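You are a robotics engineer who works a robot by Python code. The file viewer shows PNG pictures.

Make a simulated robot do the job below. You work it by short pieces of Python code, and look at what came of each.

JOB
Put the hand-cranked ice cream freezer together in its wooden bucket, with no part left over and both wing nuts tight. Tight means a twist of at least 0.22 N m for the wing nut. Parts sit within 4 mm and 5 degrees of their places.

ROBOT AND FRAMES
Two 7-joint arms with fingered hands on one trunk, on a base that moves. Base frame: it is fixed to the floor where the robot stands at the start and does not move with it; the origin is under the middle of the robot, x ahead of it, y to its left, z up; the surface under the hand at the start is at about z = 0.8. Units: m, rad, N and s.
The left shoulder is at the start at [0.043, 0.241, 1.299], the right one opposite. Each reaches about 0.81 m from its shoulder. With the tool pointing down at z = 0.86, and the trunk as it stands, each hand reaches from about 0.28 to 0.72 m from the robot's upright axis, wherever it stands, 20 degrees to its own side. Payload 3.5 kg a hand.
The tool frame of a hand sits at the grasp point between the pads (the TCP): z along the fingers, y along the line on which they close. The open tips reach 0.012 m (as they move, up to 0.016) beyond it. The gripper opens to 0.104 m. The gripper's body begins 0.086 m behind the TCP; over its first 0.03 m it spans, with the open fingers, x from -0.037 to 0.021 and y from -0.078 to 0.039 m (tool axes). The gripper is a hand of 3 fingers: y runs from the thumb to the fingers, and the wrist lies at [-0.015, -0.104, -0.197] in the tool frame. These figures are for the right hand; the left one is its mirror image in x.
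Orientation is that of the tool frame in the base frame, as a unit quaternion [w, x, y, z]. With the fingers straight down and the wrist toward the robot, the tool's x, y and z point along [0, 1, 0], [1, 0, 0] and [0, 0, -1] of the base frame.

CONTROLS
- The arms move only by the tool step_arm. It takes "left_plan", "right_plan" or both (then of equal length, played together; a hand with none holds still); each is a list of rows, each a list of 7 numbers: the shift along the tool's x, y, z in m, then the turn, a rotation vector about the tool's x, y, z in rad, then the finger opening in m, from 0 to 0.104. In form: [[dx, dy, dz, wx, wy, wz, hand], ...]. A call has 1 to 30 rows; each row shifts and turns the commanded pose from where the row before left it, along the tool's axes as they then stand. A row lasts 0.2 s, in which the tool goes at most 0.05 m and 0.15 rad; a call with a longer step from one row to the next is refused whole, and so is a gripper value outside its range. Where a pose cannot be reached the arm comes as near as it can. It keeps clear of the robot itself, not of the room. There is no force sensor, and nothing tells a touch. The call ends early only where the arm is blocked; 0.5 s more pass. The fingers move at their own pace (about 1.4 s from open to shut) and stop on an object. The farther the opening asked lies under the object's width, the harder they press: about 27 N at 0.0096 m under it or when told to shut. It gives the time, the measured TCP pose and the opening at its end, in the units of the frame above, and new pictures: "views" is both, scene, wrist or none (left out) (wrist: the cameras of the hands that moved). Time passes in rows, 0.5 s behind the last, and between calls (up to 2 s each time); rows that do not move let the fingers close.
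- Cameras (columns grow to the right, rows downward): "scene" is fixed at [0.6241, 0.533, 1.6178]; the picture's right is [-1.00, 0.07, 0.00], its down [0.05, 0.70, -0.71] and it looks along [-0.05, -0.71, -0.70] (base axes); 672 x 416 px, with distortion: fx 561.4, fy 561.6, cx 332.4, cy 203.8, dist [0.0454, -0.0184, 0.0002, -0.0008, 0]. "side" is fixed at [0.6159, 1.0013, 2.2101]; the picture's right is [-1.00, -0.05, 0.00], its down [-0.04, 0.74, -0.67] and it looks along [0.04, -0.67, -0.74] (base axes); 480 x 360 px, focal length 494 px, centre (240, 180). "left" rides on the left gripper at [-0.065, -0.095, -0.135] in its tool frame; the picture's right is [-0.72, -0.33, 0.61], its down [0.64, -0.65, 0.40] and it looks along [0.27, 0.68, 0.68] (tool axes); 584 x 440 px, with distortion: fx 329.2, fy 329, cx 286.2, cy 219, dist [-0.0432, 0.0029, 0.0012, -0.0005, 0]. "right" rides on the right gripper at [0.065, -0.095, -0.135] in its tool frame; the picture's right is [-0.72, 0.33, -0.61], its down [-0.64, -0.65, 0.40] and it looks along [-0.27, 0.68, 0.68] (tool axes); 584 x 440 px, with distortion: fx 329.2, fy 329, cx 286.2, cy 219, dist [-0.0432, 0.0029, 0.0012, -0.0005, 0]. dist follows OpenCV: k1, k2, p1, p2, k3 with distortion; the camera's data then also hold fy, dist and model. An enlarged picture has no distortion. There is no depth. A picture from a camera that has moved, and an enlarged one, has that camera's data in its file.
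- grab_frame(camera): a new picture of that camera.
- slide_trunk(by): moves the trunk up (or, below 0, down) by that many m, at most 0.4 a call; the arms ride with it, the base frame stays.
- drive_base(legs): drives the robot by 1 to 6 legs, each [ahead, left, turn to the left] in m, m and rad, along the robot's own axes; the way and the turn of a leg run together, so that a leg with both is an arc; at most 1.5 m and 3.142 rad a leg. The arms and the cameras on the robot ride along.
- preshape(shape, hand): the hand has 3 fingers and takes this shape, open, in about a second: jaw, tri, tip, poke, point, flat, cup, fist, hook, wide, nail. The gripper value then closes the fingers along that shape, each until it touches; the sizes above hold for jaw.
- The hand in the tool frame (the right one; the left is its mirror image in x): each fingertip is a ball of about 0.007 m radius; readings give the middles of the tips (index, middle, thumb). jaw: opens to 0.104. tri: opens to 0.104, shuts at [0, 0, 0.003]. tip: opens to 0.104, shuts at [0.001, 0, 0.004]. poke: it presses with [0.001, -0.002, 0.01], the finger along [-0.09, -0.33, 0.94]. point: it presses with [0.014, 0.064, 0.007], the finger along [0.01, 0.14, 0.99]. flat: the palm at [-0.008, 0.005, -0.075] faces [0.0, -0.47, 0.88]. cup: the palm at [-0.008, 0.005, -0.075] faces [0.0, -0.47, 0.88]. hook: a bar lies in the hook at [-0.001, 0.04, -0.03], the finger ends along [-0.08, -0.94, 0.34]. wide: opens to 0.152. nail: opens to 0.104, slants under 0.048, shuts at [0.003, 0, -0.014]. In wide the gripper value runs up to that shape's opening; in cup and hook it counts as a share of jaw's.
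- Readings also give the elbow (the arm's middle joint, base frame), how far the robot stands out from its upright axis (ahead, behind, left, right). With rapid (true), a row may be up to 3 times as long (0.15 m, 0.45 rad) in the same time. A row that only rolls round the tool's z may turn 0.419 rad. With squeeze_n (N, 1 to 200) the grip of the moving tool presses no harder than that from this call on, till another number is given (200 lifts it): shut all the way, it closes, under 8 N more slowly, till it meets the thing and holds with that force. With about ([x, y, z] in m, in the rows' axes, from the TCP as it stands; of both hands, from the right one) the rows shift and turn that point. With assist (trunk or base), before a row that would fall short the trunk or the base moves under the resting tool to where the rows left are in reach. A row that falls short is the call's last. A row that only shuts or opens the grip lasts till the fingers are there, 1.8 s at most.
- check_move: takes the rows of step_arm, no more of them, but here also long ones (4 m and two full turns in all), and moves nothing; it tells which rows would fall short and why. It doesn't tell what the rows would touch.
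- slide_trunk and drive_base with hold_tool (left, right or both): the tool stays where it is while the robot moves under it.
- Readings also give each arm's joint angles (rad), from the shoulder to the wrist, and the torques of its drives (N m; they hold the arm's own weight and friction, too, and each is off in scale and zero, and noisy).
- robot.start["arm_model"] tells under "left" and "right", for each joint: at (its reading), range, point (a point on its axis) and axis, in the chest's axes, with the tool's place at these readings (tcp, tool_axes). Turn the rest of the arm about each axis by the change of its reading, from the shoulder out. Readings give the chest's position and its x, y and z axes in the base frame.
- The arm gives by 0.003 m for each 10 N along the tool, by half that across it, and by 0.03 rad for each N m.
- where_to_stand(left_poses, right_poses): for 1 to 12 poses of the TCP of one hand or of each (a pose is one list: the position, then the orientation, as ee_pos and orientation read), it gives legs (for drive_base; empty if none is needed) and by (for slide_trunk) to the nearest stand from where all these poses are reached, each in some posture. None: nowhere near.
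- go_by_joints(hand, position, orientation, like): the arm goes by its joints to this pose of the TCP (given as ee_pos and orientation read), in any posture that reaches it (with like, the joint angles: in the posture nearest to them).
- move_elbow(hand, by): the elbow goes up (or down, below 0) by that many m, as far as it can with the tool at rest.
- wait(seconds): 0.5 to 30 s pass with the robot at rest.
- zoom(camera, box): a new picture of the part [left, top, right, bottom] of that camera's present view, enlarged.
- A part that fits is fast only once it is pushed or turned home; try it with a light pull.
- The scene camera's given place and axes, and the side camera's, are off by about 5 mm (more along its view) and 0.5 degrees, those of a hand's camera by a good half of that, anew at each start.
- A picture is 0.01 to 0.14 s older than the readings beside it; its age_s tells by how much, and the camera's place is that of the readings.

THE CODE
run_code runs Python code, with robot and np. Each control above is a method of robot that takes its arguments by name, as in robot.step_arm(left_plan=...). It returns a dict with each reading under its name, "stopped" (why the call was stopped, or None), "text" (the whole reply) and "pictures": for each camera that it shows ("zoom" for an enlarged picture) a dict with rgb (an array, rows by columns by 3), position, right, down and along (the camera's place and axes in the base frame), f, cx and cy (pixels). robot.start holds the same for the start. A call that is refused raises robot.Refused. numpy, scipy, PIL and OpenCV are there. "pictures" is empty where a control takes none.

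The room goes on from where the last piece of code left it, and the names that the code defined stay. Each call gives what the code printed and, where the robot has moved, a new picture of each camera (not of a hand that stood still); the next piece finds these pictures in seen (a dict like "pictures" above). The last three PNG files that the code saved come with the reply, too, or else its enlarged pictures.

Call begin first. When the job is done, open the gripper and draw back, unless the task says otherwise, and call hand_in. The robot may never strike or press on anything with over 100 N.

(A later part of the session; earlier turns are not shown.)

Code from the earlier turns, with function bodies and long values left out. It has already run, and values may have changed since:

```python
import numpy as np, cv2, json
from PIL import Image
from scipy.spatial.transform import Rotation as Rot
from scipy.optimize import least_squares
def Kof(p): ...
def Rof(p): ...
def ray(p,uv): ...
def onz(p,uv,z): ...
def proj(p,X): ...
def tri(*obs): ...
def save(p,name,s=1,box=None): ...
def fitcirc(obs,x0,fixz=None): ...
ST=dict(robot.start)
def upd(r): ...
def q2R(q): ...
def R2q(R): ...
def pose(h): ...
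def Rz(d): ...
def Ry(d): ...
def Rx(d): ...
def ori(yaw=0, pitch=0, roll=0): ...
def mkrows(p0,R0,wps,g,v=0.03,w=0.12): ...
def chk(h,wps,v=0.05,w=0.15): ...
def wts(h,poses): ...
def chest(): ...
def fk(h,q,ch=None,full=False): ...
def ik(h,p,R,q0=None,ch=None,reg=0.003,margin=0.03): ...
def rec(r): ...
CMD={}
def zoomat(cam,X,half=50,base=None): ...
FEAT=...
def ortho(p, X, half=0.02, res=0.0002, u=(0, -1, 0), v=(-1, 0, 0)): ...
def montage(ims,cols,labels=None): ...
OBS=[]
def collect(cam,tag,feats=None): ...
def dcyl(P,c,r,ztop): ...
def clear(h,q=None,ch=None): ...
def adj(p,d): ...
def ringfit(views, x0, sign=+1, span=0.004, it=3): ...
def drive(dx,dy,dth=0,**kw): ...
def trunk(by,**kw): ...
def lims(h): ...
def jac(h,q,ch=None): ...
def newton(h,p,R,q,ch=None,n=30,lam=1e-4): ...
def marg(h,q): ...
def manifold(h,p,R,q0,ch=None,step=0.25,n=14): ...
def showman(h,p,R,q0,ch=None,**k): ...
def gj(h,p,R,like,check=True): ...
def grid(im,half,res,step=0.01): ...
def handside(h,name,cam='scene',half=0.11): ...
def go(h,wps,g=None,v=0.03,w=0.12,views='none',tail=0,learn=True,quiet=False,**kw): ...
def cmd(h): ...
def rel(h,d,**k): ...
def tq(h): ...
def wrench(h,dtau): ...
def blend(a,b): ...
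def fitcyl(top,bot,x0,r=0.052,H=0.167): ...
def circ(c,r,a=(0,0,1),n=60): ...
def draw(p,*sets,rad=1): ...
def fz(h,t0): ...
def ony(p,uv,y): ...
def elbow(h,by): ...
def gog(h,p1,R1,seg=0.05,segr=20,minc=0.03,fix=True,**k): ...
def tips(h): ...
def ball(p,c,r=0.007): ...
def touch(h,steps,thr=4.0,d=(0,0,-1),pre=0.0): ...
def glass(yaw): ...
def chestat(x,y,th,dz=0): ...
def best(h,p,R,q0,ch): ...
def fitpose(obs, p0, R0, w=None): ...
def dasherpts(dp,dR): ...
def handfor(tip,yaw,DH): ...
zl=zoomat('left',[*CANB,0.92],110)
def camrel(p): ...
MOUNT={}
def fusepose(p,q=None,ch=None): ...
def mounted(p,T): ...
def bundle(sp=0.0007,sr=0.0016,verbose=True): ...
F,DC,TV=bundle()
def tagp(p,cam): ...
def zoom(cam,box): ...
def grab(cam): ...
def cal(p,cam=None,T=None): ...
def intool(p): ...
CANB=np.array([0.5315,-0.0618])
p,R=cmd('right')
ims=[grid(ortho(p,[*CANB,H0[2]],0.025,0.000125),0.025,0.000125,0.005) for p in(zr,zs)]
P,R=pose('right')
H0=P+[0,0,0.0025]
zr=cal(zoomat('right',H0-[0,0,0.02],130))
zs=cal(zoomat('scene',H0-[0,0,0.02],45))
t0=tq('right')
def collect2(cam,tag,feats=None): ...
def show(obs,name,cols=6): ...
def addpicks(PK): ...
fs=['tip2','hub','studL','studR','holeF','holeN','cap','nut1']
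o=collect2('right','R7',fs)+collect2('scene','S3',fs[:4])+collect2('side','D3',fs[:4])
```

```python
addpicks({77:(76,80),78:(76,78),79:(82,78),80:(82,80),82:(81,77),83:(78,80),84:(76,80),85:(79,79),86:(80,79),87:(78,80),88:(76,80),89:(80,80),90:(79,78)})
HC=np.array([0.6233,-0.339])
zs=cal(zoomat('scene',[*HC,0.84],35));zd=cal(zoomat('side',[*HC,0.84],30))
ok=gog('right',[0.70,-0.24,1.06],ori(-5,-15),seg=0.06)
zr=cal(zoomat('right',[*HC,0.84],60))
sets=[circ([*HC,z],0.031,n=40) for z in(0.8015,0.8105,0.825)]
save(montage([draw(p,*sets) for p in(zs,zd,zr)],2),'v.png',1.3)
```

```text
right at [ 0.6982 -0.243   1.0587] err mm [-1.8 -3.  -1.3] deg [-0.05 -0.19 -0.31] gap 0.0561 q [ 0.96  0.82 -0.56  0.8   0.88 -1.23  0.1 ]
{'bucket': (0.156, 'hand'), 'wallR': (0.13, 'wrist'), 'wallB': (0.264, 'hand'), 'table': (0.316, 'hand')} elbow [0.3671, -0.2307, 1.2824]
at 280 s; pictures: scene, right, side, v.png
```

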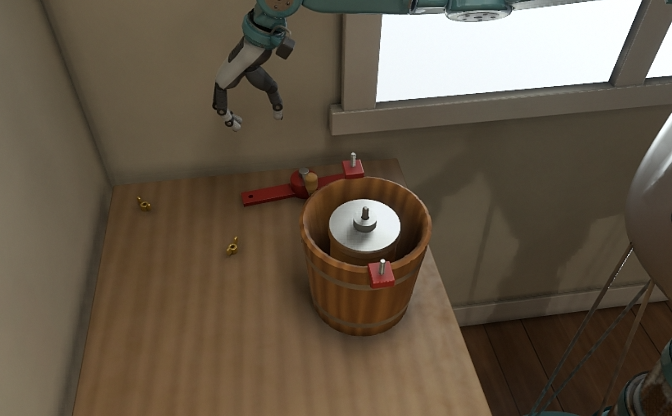

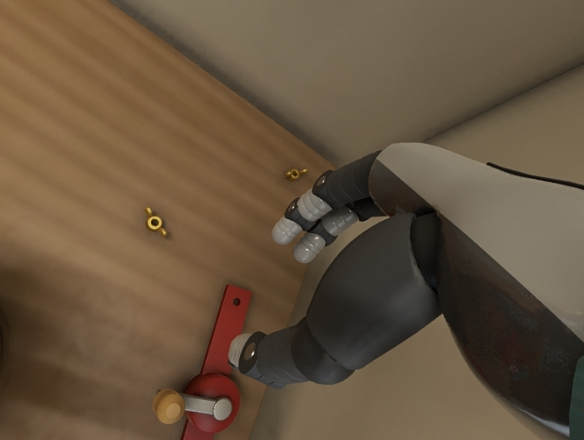

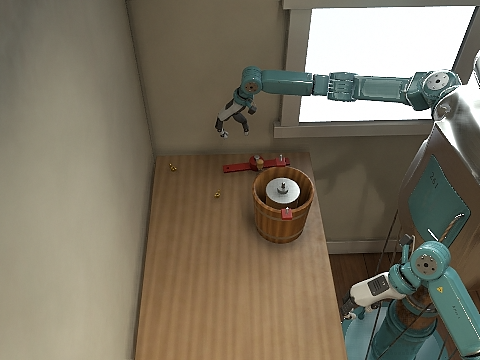

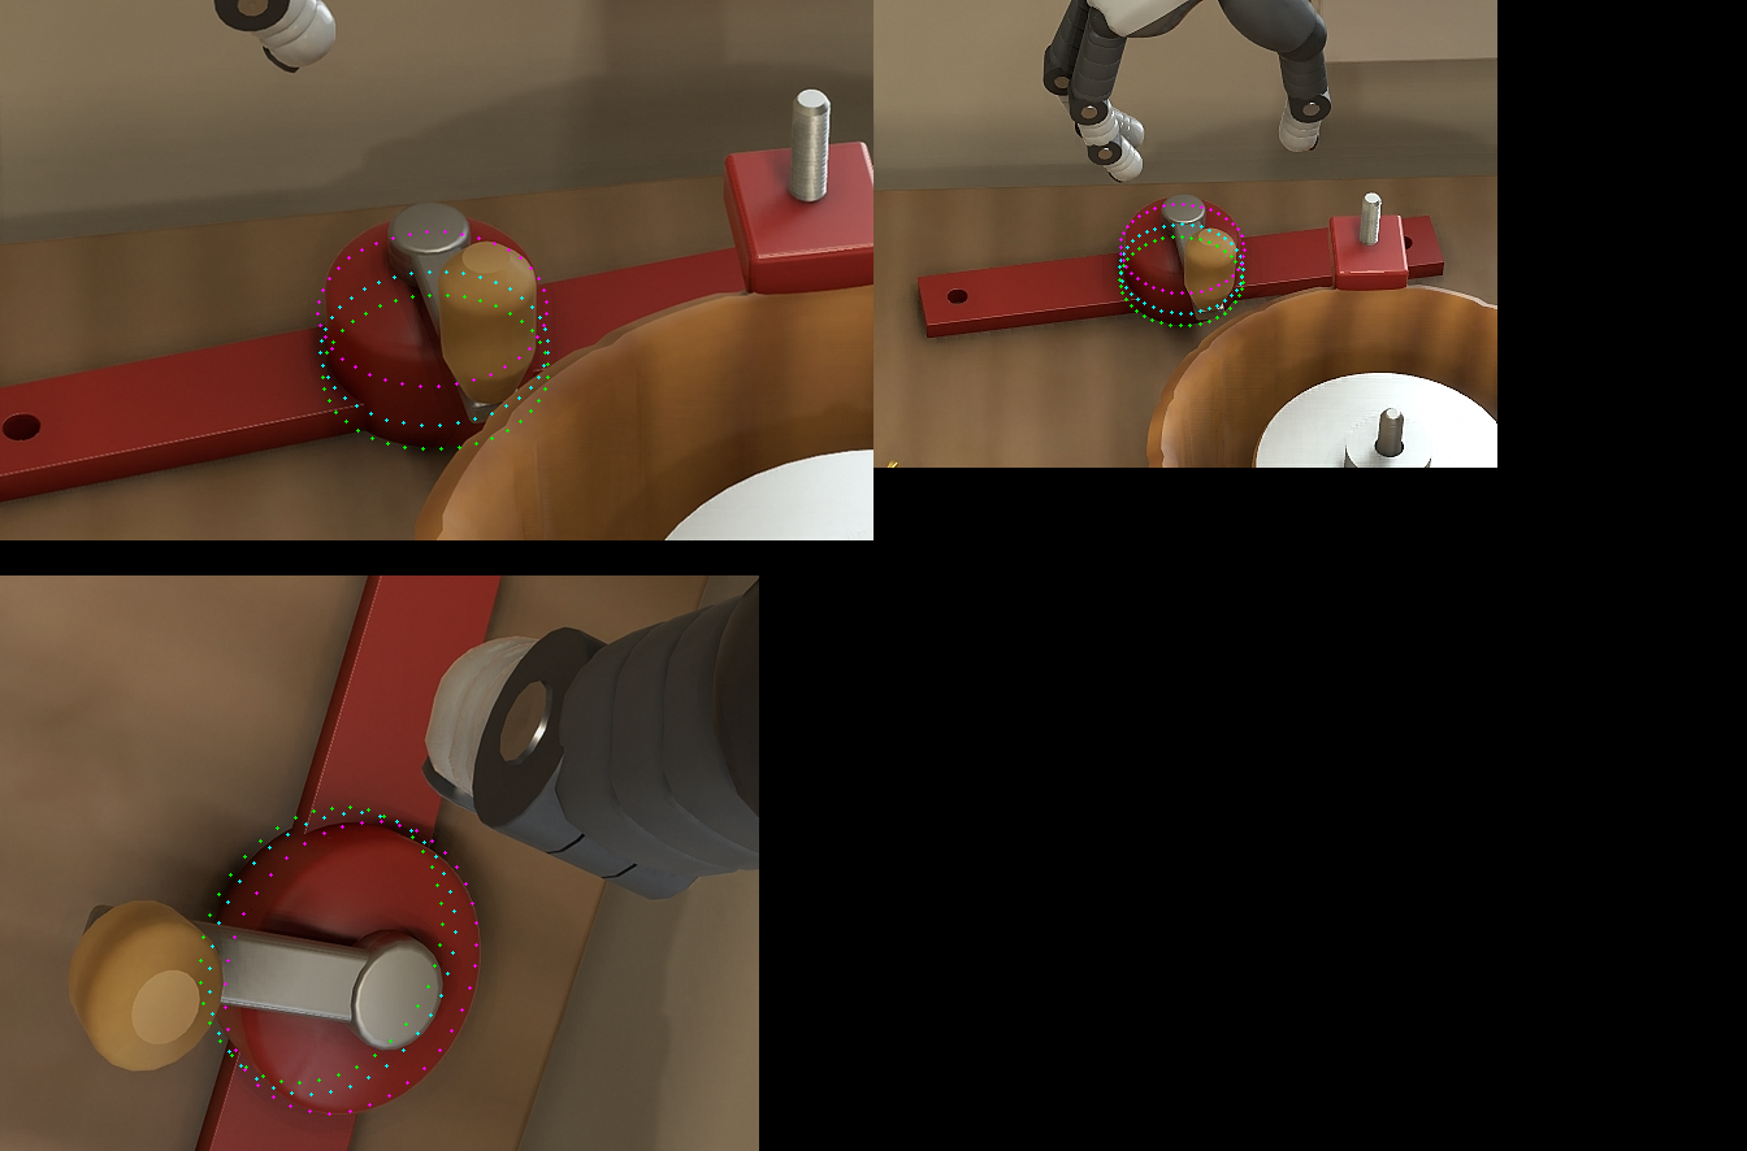

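```python
KN,rs=tri((zs,np.array([490,258])/1.3),(zr,np.array([165,1006-575])/1.3),(zd,np.array([1217-873,237])/1.3));print('knob top',KN,rs,np.degrees(np.arctan2(*(KN[:2]-HC)[::-1])),np.hypot(*(KN[:2]-HC)))
CP,rs=tri((zs,np.array([429,228])/1.3),(zr,np.array([398,991-575])/1.3),(zd,np.array([1184-873,210])/1.3));print('cap',CP,rs)
F,DC,TV=bundle(verbose=False);FEAT.update({k:list(v) for k,v in F.items()});print({k:v.round(4) for k,v in F.items()})
trunk(-0.09,hold_tool='right')
r=go('right',[],g=0.082,tail=1,learn=False,quiet=True)
print(chk('right',[([*HC,0.95],ori(0)),([*HC,0.822],ori(0))]))
showman('right',[*HC,0.822],ori(0),ST['right_joint angles'],step=0.4,n=3)
```

```text
knob top [ 0.6078 -0.2782  0.8961] [0.0006 0.0012 0.0017] 104.28279730833258 0.0627428752836012
cap [ 0.6232 -0.3394  0.8525] [0.0006 0.0004 0.0008]
{'cap': array([ 0.6237, -0.3351,  0.8576]), 'holeF': array([ 0.7346, -0.3141,  0.8099]), 'hub': array([ 0.532 , -0.0601,  0.9992]), 'lid': array([ 0.8688, -0.1954,  0.8305]), 'nut1': array([ 0.7635, -0.1766,  0.812 ]), 'nut2': array([ 0.948 , -0.301 ,  0.8125]), 'studL': array([0.5211, 0.0523, 1.0302]), 'studR': array([ 0.5409, -0.1759,  1.0295]), 'tip': array([ 0.53  , -0.0761,  1.0192]), 'tip2': array([ 0.5318, -0.06  ,  1.0198])}
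chest [0.0645, 0.1551, 1.3035] [0.9654, 0.2531, -0.0634] [-0.396, 0.359] R [0.6985, -0.2423, 1.0599] L [0.3692, 0.4579, 1.0833] [0.606, 0.24, 0.511, 0.591]
every row is in reach
right fingertips at the last pose, as now bent (base frame): [[0.671, -0.33, 0.818], [0.671, -0.348, 0.818], [0.574, -0.339, 0.82]]
[ 0.33  0.61  0.45  0.9   0.74 -0.88 -0.57] (0.87, 4) elb [ 0.28 -0.23  1.08] wall 0.039 bucket (0.049, 'cam')
[ 0.27  0.74  0.19  0.9   0.94 -0.77 -0.44] (0.87, 4) elb [ 0.27 -0.26  1.09] wall 0.039 bucket (0.049, 'cam')
[ 0.26  0.87 -0.09  0.9   1.13 -0.65 -0.33] (0.87, 4) elb [ 0.27 -0.28  1.12] wall 0.039 bucket (0.049, 'cam')
[ 0.31  0.99 -0.38  0.9   1.32 -0.53 -0.26] (0.87, 4) elb [ 0.27 -0.29  1.14] wall 0.039 bucket (0.049, 'cam')
[ 0.41  1.07 -0.69  0.9   1.5  -0.43 -0.22] (0.87, 4) elb [ 0.28 -0.3   1.16] wall 0.039 bucket (0.049, 'cam')
[ 0.55  1.13 -0.99  0.9   1.68 -0.34 -0.22] (0.87, 4) elb [ 0.29 -0.31  1.18] wall 0.039 bucket (0.049, 'cam')
[ 0.7   1.16 -1.28  0.9   1.88 -0.26 -0.28] (0.87, 4) elb [ 0.3  -0.31  1.19] wall 0.039 bucket (0.049, 'cam')
at 282 s; pictures: scene, right, left, side
```

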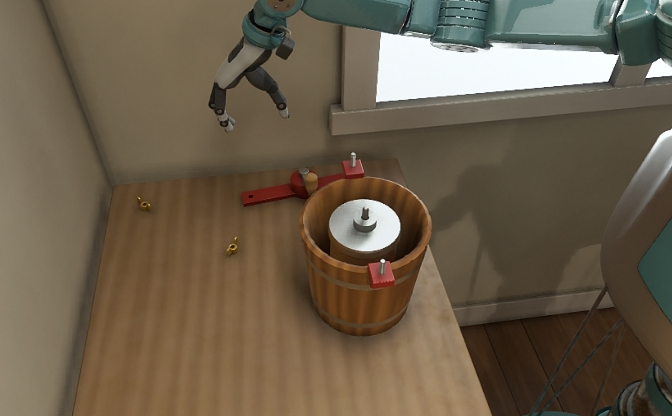

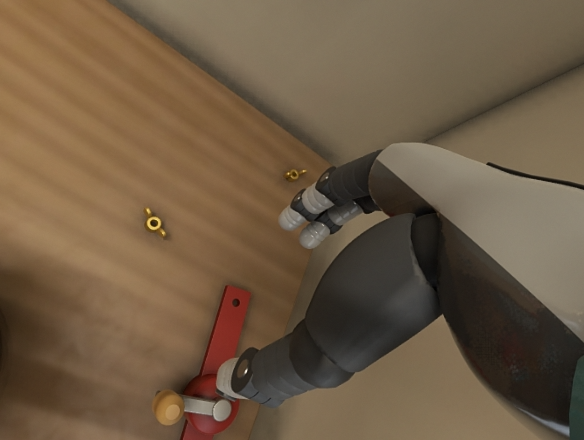

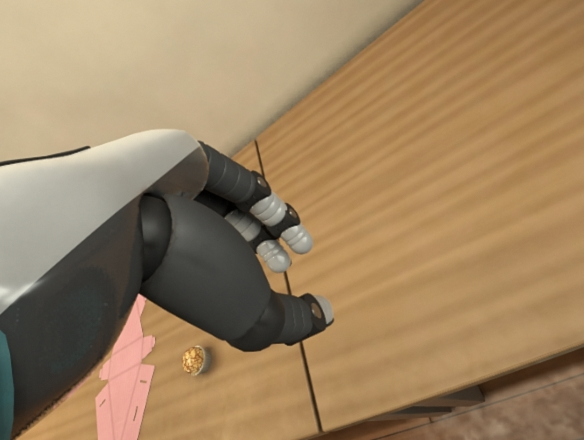

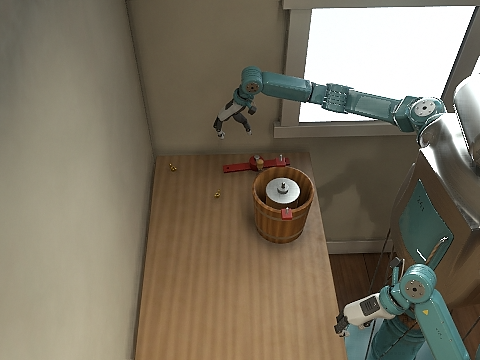

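```python
HC=np.array([0.6232,-0.3392])
ok=gog('right',[0.64,-0.32,0.97],ori(-8),seg=0.05)
if ok: ok=gog('right',[*HC,0.93],ori(-8),seg=0.04)
if ok: ok=gog('right',[*HC,0.87],ori(-8),seg=0.03,v=0.015)
zr=cal(grab('right'));zs=cal(zoomat('scene',[*HC,0.88],60))
sets=[circ([*HC,0.83],0.030,n=40)]
save(montage([draw(p,*sets,np.vstack([ball(p,c) for c in tips('right')])) for p in(zr,zs)],2),'v.png')
```

```text
right at [ 0.6375 -0.3196  0.971 ] err mm [-2.5  0.4  1. ] deg [ 0.1   0.24 -0.03] gap 0.0793 q [ 0.24  1.31 -0.32  1.41  1.07 -0.8   0.44]
{'bucket': (0.062, 'cam'), 'wallR': (0.055, 'elbow'), 'wallB': (0.357, 'hand'), 'table': (0.226, 'hand')} elbow [0.2568, -0.3413, 1.2181]
right at [ 0.6218 -0.3384  0.9311] err mm [-1.4  0.8  1.1] deg [ 0.1   0.24 -0.03] gap 0.0793 q [ 0.14  1.3  -0.32  1.35  1.1  -0.67  0.41]
{'bucket': (0.046, 'cam'), 'wallR': (0.054, 'elbow'), 'wallB': (0.375, 'hand'), 'table': (0.187, 'hand')} elbow [0.2511, -0.343, 1.214]
right at [ 0.6233 -0.3386  0.8695] err mm [ 0.1  0.6 -0.5] deg [ 0.06 -0.25  0.13] gap 0.0793 q [ 0.21  1.13 -0.37  1.18  1.04 -0.6   0.3 ]
{'bucket': (0.034, 'cam'), 'wallR': (0.055, 'wrist'), 'wallB': (0.373, 'hand'), 'table': (0.127, 'hand')} elbow [0.2578, -0.3193, 1.169]
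at 289 s; pictures: scene, right, side, v.png
```

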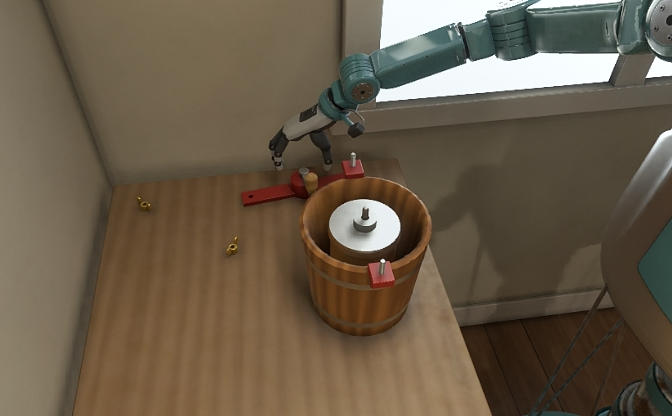

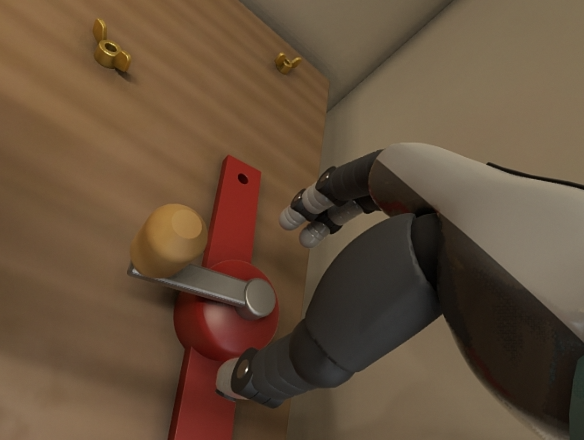

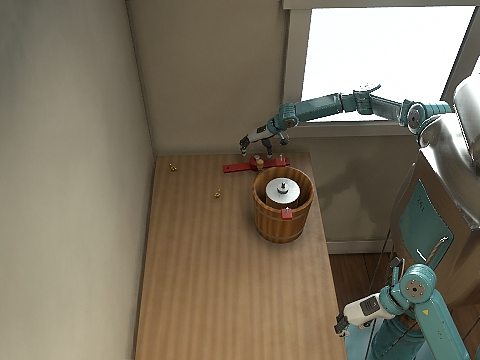

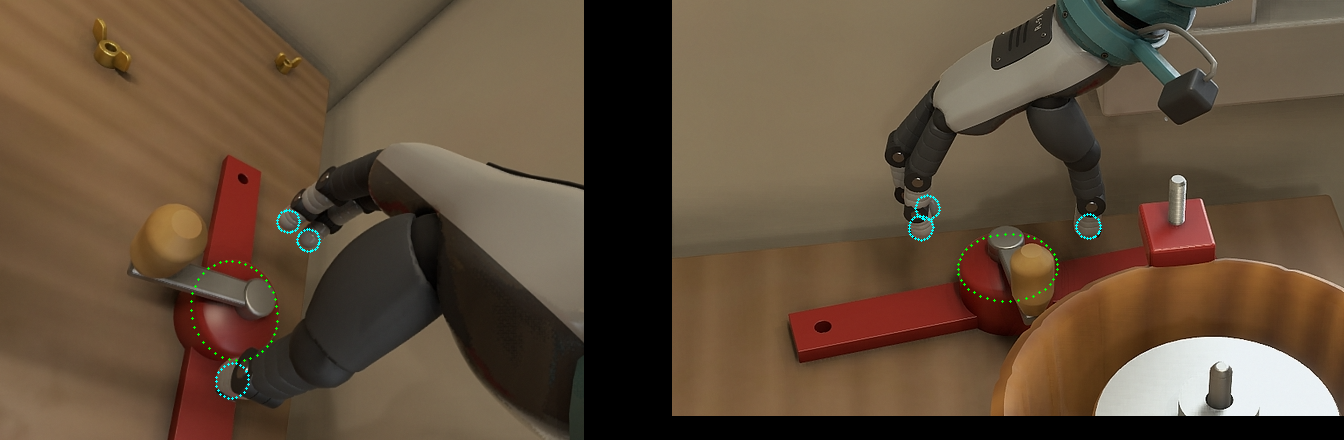

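```python
r=go('right',[([*HC,0.84],ori(-8))],v=0.01);r=go('right',[([*HC,0.829],ori(-8))],v=0.005);print(clear('right'))
touch('right',[0.003,0.002],4.0)
r=go('right',[],g=0.0,tail=3,learn=False,squeeze_n=20);print(ST['right_fingertips'])
a0=grab('right');t0=tq('right')
r=rel('right',[0,0,0.018],v=0.006,learn=False);print(ST['right_fingertips'],fz('right',t0))
a1=grab('right');zs=zoomat('scene',[*HC,0.86],45)
save(montage([blend(a0,a1),zs['rgb']],2),'v.png')
```

```text
right at [ 0.6246 -0.3377  0.8392] err mm [ 1.4  1.5 -0.8] deg [ 0.06 -0.25  0.13] gap 0.0793 q [ 0.25  1.05 -0.4   1.07  1.05 -0.55  0.22]
right at [ 0.6232 -0.3383  0.8281] err mm [ 0.   0.9 -0.9] deg [ 0.06 -0.25  0.13] gap 0.0793 q [ 0.27  1.03 -0.41  1.02  1.06 -0.53  0.18]
{'bucket': (0.035, 'cam'), 'wallR': (0.055, 'wrist'), 'wallB': (0.375, 'hand'), 'table': (0.085, 'hand')}
[ 0.6232 -0.339   0.8258] [ 0.6228 -0.3379  0.8273] [ 0.4 -0.2 -0.4] 0.0793
[ 0.6232 -0.339   0.8238] [ 0.6227 -0.3389  0.8245] [ 0.5 -0.5 -0.7] 0.0793
right at [ 0.6228 -0.3386  0.8229] err mm [-0.4  0.4 -0.9] deg [ 0.04 -0.36 -0.05] gap 0.0482 q [ 0.27  1.01 -0.41  1.    1.06 -0.51  0.16]
[[0.0088, 0.0319, 0.0041], [-0.009, 0.0329, 0.003], [-0.0005, -0.0334, 0.0032]]
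right at [ 0.6222 -0.3382  0.8419] err mm [-1.   0.8  0.1] deg [-0.02 -0.11 -0.05] gap 0.048 q [ 0.24  1.06 -0.39  1.08  1.04 -0.55  0.22]
[[0.0088, 0.0319, 0.0041], [-0.0096, 0.0332, 0.0046], [-0.0005, -0.0334, 0.0032]] [-1.5946  1.4664 -4.5707]
at 296 s; pictures: scene, right, side, v.png
```

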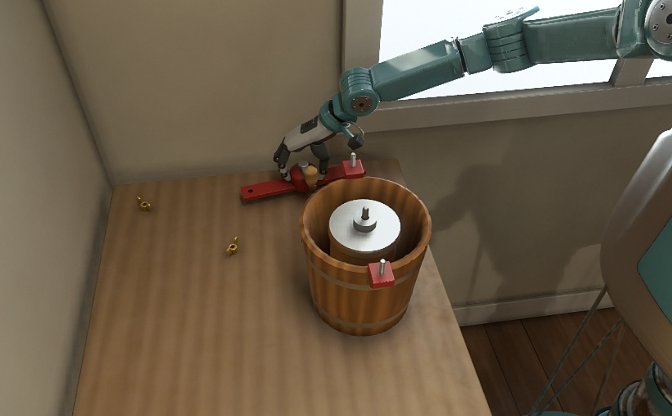

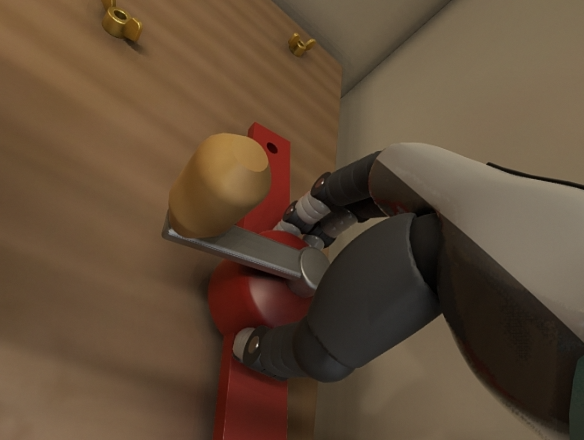

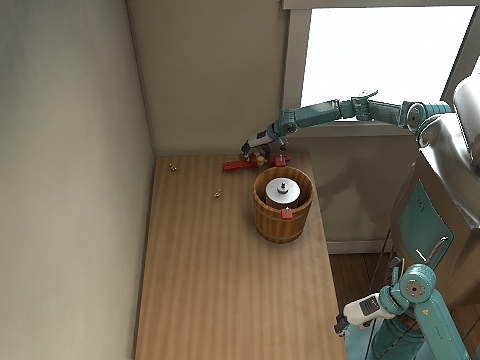

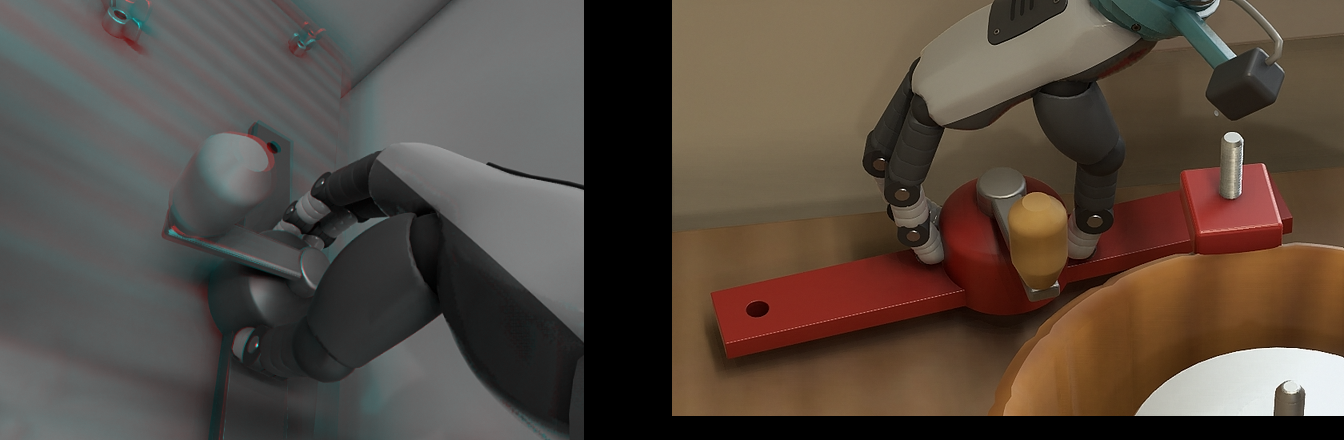

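```python
CMD['right']=(cmd('right')[0],cmd('right')[1])
r=go('right',[([0.63,-0.335,0.95],ori(-8)),([0.66,-0.29,1.02],ori(-5))],v=0.03,learn=False);print(clear('right'))
trunk(0.06)
drive(0.0,0.05)
SL=np.array(FEAT['studL']);SR=np.array(FEAT['studR']);SM=(SL+SR)/2;SA=np.degrees(np.arctan2(*(SL-SR)[1::-1]));print(SM,SA,np.linalg.norm(SL-SR))
YW=SA-20.5
t=chk('right',[([0.60,-0.12,1.085],ori(40)),([*SM[:2],1.075],ori(YW)),([*SM[:2],1.02],ori(YW))]);print(t)
if 'every row' in t:
    ok=gog('right',[0.60,-0.12,1.085],ori(40),seg=0.08,segr=25)
    if ok: ok=gog('right',[*SM[:2],1.075],ori(YW),seg=0.08,segr=25)
```

```text
right at [ 0.6584 -0.2913  1.0209] err mm [-1.6 -1.3  0.9] deg [0.09 0.24 0.22] gap 0.0476 q [ 0.44  1.27 -0.32  1.44  1.06 -1.    0.38]
{'bucket': (0.104, 'cam'), 'wallR': (0.06, 'elbow'), 'wallB': (0.335, 'hand'), 'table': (0.276, 'hand')}
chest [0.0555, 0.1525, 1.3606] [0.9666, 0.2534, -0.0382] [-0.456, 0.299] R [0.6604, -0.2894, 1.0787] L [0.3698, 0.4579, 1.1414] [0.55, 0.24, 0.492, 0.621]
base [0.0395, 0.1998, 0.262] R [0.6596, -0.2412, 1.08] L [0.3685, 0.5066, 1.1434] {'bucket': (0.132, 'hand'), 'wallR': (0.121, 'elbow'), 'wallB': (0.33, 'hand'), 'table': (0.335, 'hand')}
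[ 0.531  -0.0618  1.0298] 94.96565951235792 0.2291326439137095
every row is in reach
right fingertips at the last pose, as now bent (base frame): [[0.531, -0.028, 1.015], [0.55, -0.032, 1.015], [0.523, -0.092, 1.016]]
right at [ 0.5998 -0.1187  1.0854] err mm [-0.2  1.3  0.4] deg [ 0.1  -0.05  0.1 ] gap 0.0473 q [ 0.32  1.2  -0.2   1.64  1.43 -1.08 -0.35]
{'bucket': (0.117, 'hand'), 'wallR': (0.116, 'elbow'), 'wallB': (0.373, 'hand'), 'table': (0.341, 'hand')} elbow [0.2608, -0.2811, 1.2584]
right at [ 0.5315 -0.0606  1.0744] err mm [ 0.5  1.2 -0.6] deg [0.13 0.1  0.13] gap 0.0474 q [ 0.3   1.17 -0.22  1.75  1.66 -1.25 -0.84]
{'bucket': (0.119, 'hand'), 'wallR': (0.121, 'elbow'), 'wallB': (0.428, 'hand'), 'table': (0.329, 'hand')} elbow [0.2657, -0.2773, 1.2473]
at 305 s; pictures: scene, right, left, side
```

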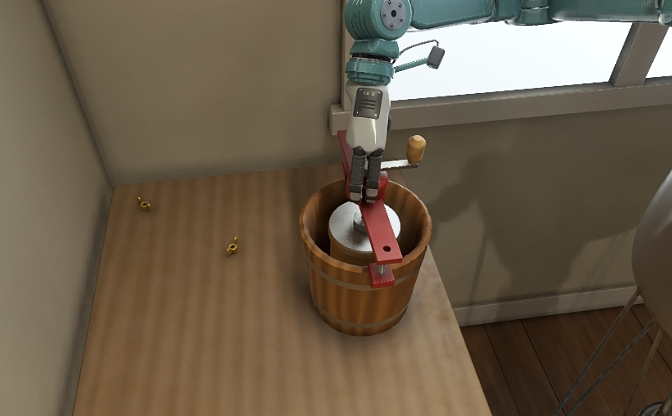

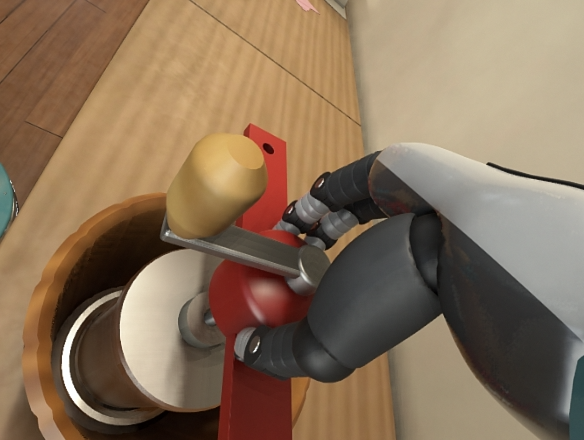

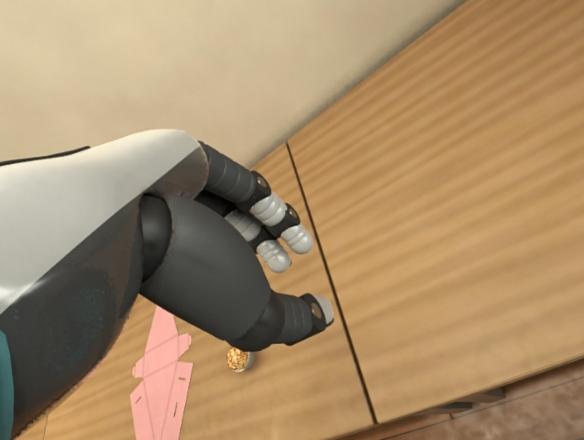

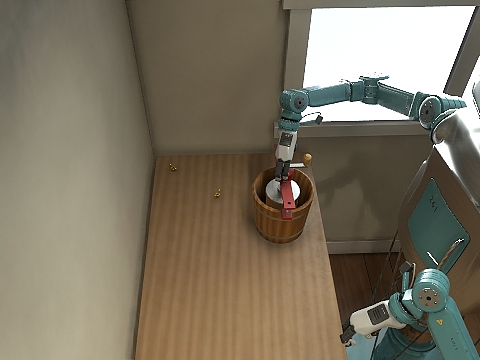

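```python
LP=(np.array([0.465,0.185,1.075]),ori(-33,38))
wps=[([0.46,0.36,1.14],ori(-10,15)),LP]
t=chk('left',wps);print(t)
if 'every row' in t: r=go('left',wps,v=0.045,w=0.14);print(clear('left'))
def views(X,hs=(150,70,120,40)):
    return [cal(zoomat(c,X,h)) for c,h in zip(('right','scene','left','side'),hs)]
X=[*SM[:2],1.06]
V=[cal(zoom('right',[130,100,400,440])),cal(zoomat('scene',X,85)),cal(zoomat('left',X,130)),cal(zoomat('side',X,42))]
save(montage([p['rgb'] for p in V],2),'v.png',1.4)
```

```text
every row is in reach
left fingertips at the last pose, as now bent (base frame): [[0.475, 0.168, 1.084], [0.485, 0.183, 1.084], [0.453, 0.194, 1.059]]
left at [0.4646 0.1841 1.0722] err mm [-0.4 -0.9 -2.8] deg [ 0.12 -0.19 -0.06] gap 0.0262 q [ 0.47  0.24 -1.08  1.95 -0.07 -0.71  0.57]
{'bucket': (0.176, 'hand'), 'wallR': (0.644, 'hand'), 'wallB': (0.528, 'hand'), 'table': (0.293, 'hand')}
at 307 s; pictures: scene, left, side, v.png
```

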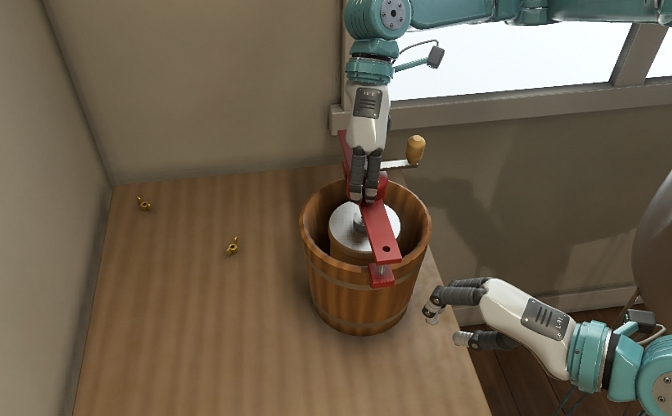

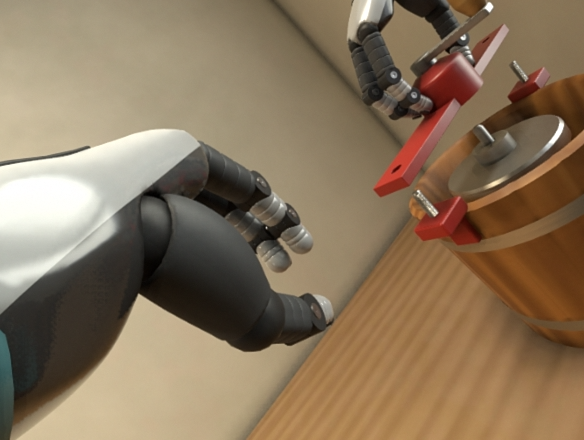

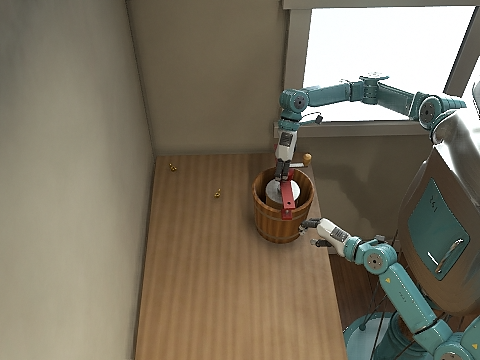

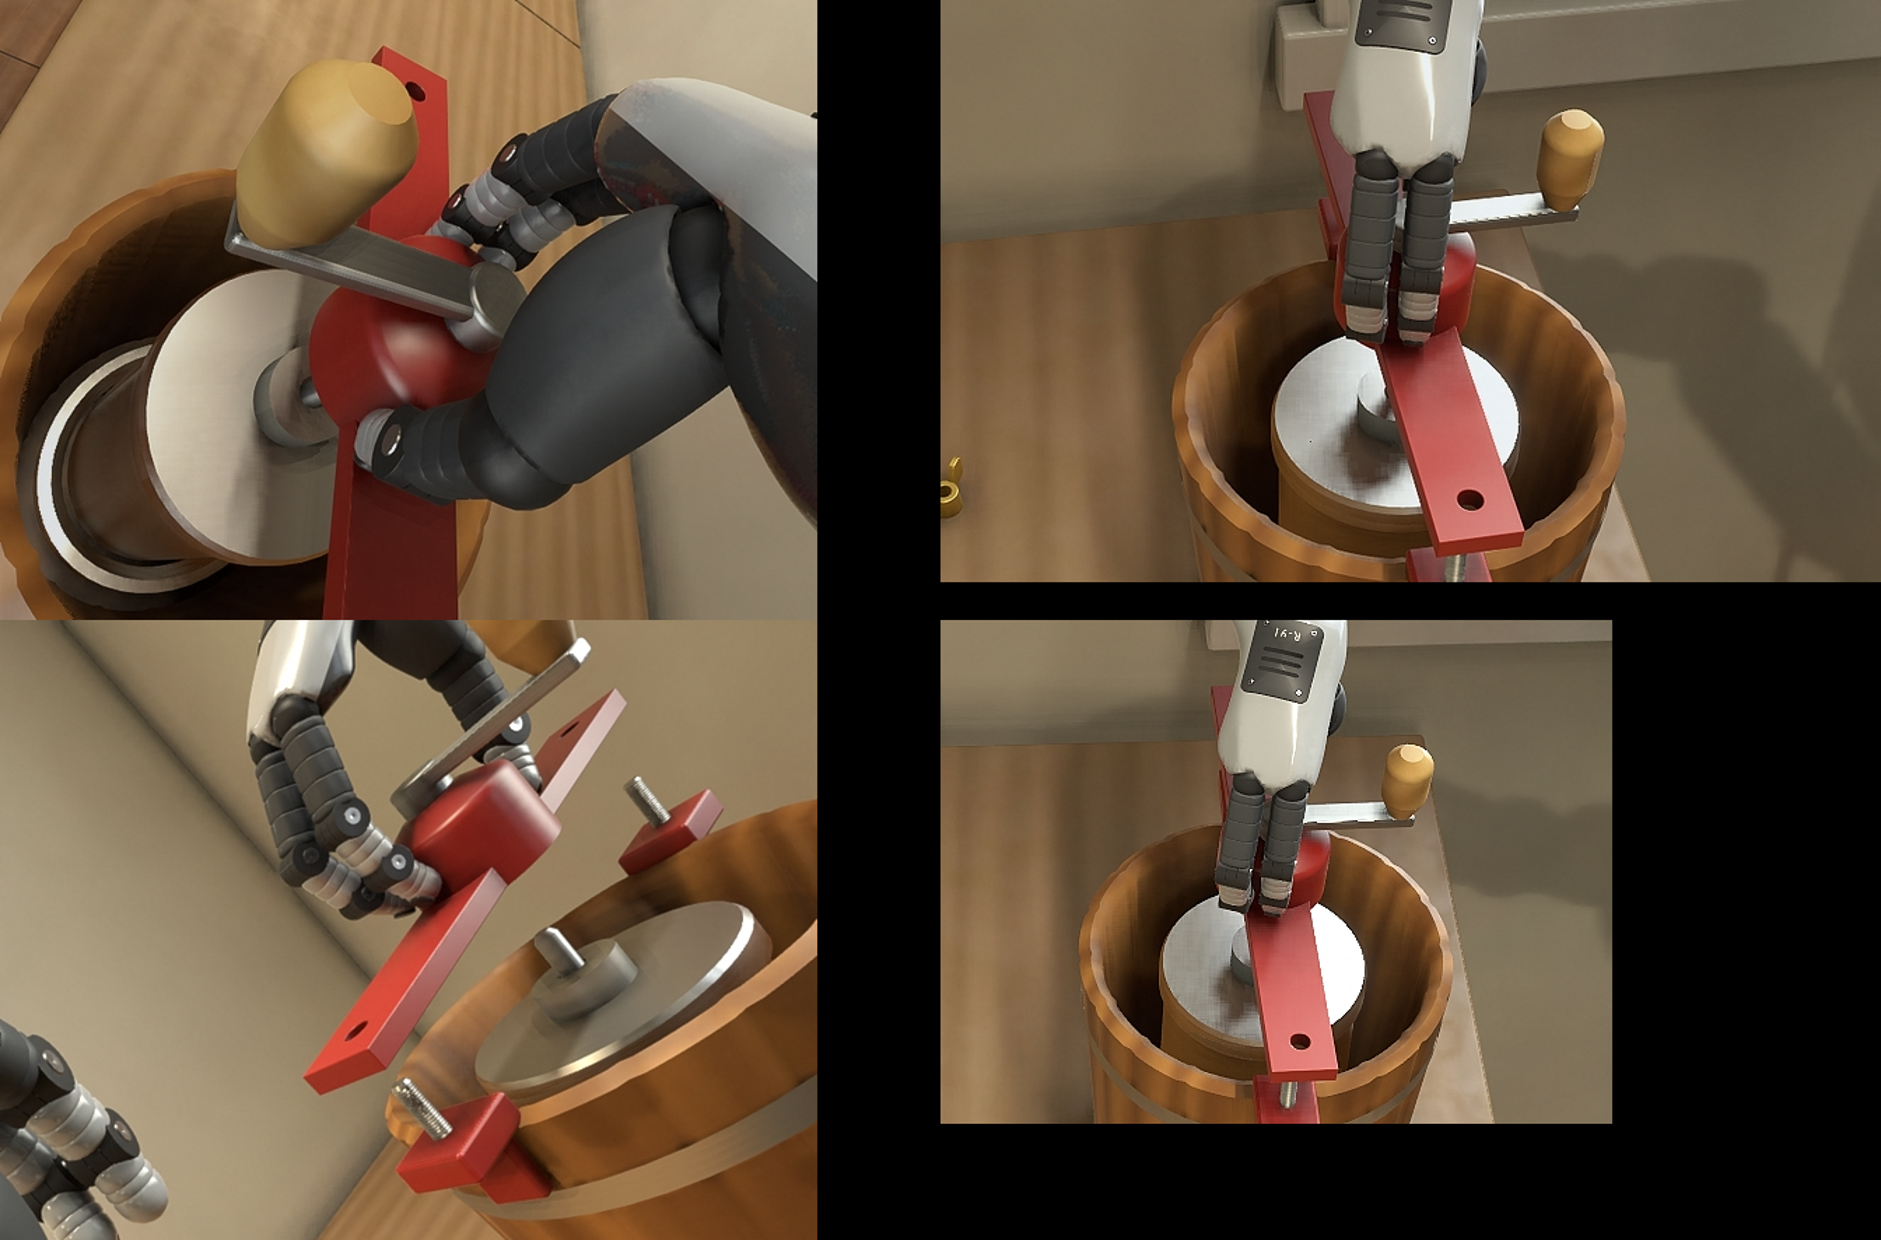

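```python
def tile(uv,k,s=1.4,w=672,h=443,cols=2): return (np.array(uv,float)+0.5)/s-0.5-np.array([(k%cols)*w,(k//cols)*h])
def register(p,marks,sp=0.0008,sr=0.002):
    def res(d):
        q=adj(p,d);out=[]
        for uv,X in marks:
            o,v=ray(q,uv);e=np.array(X)-o;out.extend((e-v*(e@v))/0.0003)
        return np.r_[out,d[:3]/sp,d[3:]/sr]
    s=least_squares(res,np.zeros(6),x_scale=0.001);print('reg',(s.x*1000).round(1),'res mm',(np.linalg.norm(s.fun[:-6].reshape(-1,3),axis=1)*0.3).round(2));return adj(p,s.x),s.x
TP=np.array(FEAT['tip2'])
VL,dL=register(V[2],[(tile((404,1084),2),SL),(tile((632,782),2),SR),(tile((545,934),2),TP)])
A,B=0.1325,0.017;HL=(0.11455,0,0);HR=(-0.11455,0,0);KM=(-0.002,0.0627,0.0862)
def barobs(A,B):
    return [(V[0],tile((415,91),0),HL),(V[0],tile((385,46),0),(A,B,0)),(V[0],tile((447,79),0),(A,-B,0)),
(V[1],tile((1470,498),1),HL),(V[1],tile((1434,543),1),(A,-B,0)),(V[1],tile((1523,531),1),(A,B,0)),(V[1],tile((1304,93),1),(-A,-B,0)),(V[1],tile((1575,120),1),KM),
(VL,tile((357,1031),2),HL),(VL,tile((571,728),2),HR),(VL,tile((304,1076),2),(A,-B,0)),(VL,tile((367,1048),2),(A,B,0)),(VL,tile((613,689),2),(-A,B,0)),
(V[3],tile((1300,1041),3),HL),(V[3],tile((1211,688),3),(-A,-B,0)),(V[3],tile((1411,752),3),KM)]
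for A in(0.1305,0.1325,0.1345):
    bp,bR,rs=fitpose(barobs(A,0.017),[*SM[:2],1.06],Rz(SA));print(A,bp,Rot.from_matrix(Rz(SA).T@bR).as_rotvec()*57.3,rs*1000)
```

```text
reg [-1.5  0.1 -0.3  1.7  0.9  2.6] res mm [0.64 0.54 0.32]
0.1305 [ 0.5331 -0.0591  1.0627] [-1.8871  3.0686  2.082 ] [0.7 0.9 1.  1.1 1.6 1.  0.6 1.  1.2 1.4 0.2 0.7 0.4 0.7 0.7 0. ]
0.1325 [ 0.5332 -0.0599  1.0622] [-2.0723  2.8229  2.1208] [0.3 1.2 0.4 0.7 1.2 0.3 0.7 1.1 0.7 1.5 1.2 0.9 1.6 0.6 1.8 0.4]
0.1345 [ 0.5334 -0.0607  1.0617] [-2.2574  2.5777  2.1581] [0.5 1.8 0.9 0.6 1.5 1.2 1.8 1.3 0.2 2.1 2.1 1.7 2.8 0.9 3.1 0.7]
at 307 s; pictures: none, as the robot has not moved
```

```python
A=0.131
bp,bR,rs=fitpose(barobs(A,0.017),[*SM[:2],1.06],Rz(SA))
def carry(h,p_now,R_now,p_to,R_to,**k):
    p,R=cmd(h);dR=R_to@R_now.T;return go(h,[(np.array(p_to)+dR@(p-p_now),dR@R)],learn=False,**k)
carry('right',bp,bR,[*SM[:2],1.058],Rz(SA),v=0.005,w=0.03)
r=rel('right',[0,0,-0.016],v=0.006,learn=False)
bp,bR=np.array([*SM[:2],1.042]),Rz(SA)
def barpts(bp,bR):
    e=[[x,y,0] for x in np.linspace(-A,A,40) for y in(-0.017,0.017)]+[[x,y,0] for x in(-A,A) for y in np.linspace(-.017,.017,8)]
    return bp+np.array(e)@bR.T,np.vstack([circ(bp+bR@np.array(H),0.0053,bR[:,2],16) for H in(HL,HR)])
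def barviews():
    bl=grab('left');bs=grab('scene')
    return [adj(cal(zoomat('left',SL+[0,0,0.005],40,bl)),dL),adj(cal(zoomat('left',SR+[0,0,0.005],38,bl)),dL),cal(zoomat('scene',SL+[0,0,0.0],35,bs)),cal(zoomat('scene',SR+[0,0,0.005],35,bs)),cal(zoomat('right',SL+[0,0,0.01],38))]
V2=barviews()
save(montage([draw(p,*barpts(bp,bR),[SL,SR]) for p in V2],2),'v.png',1.4)
```

```text
right at [ 0.5307 -0.0639  1.0697] err mm [ 1.4  0.8 -0.5] deg [ 0.13  0.17 -0.13] gap 0.0471 q [ 0.26  1.17 -0.19  1.71  1.72 -1.24 -0.85]
right at [ 0.5278 -0.0637  1.0537] err mm [-1.5  1.  -0.5] deg [-0.08  0.31 -0.11] gap 0.0474 q [ 0.24  1.15 -0.2   1.69  1.71 -1.22 -0.87]
at 309 s; pictures: scene, right, side, v.png
```

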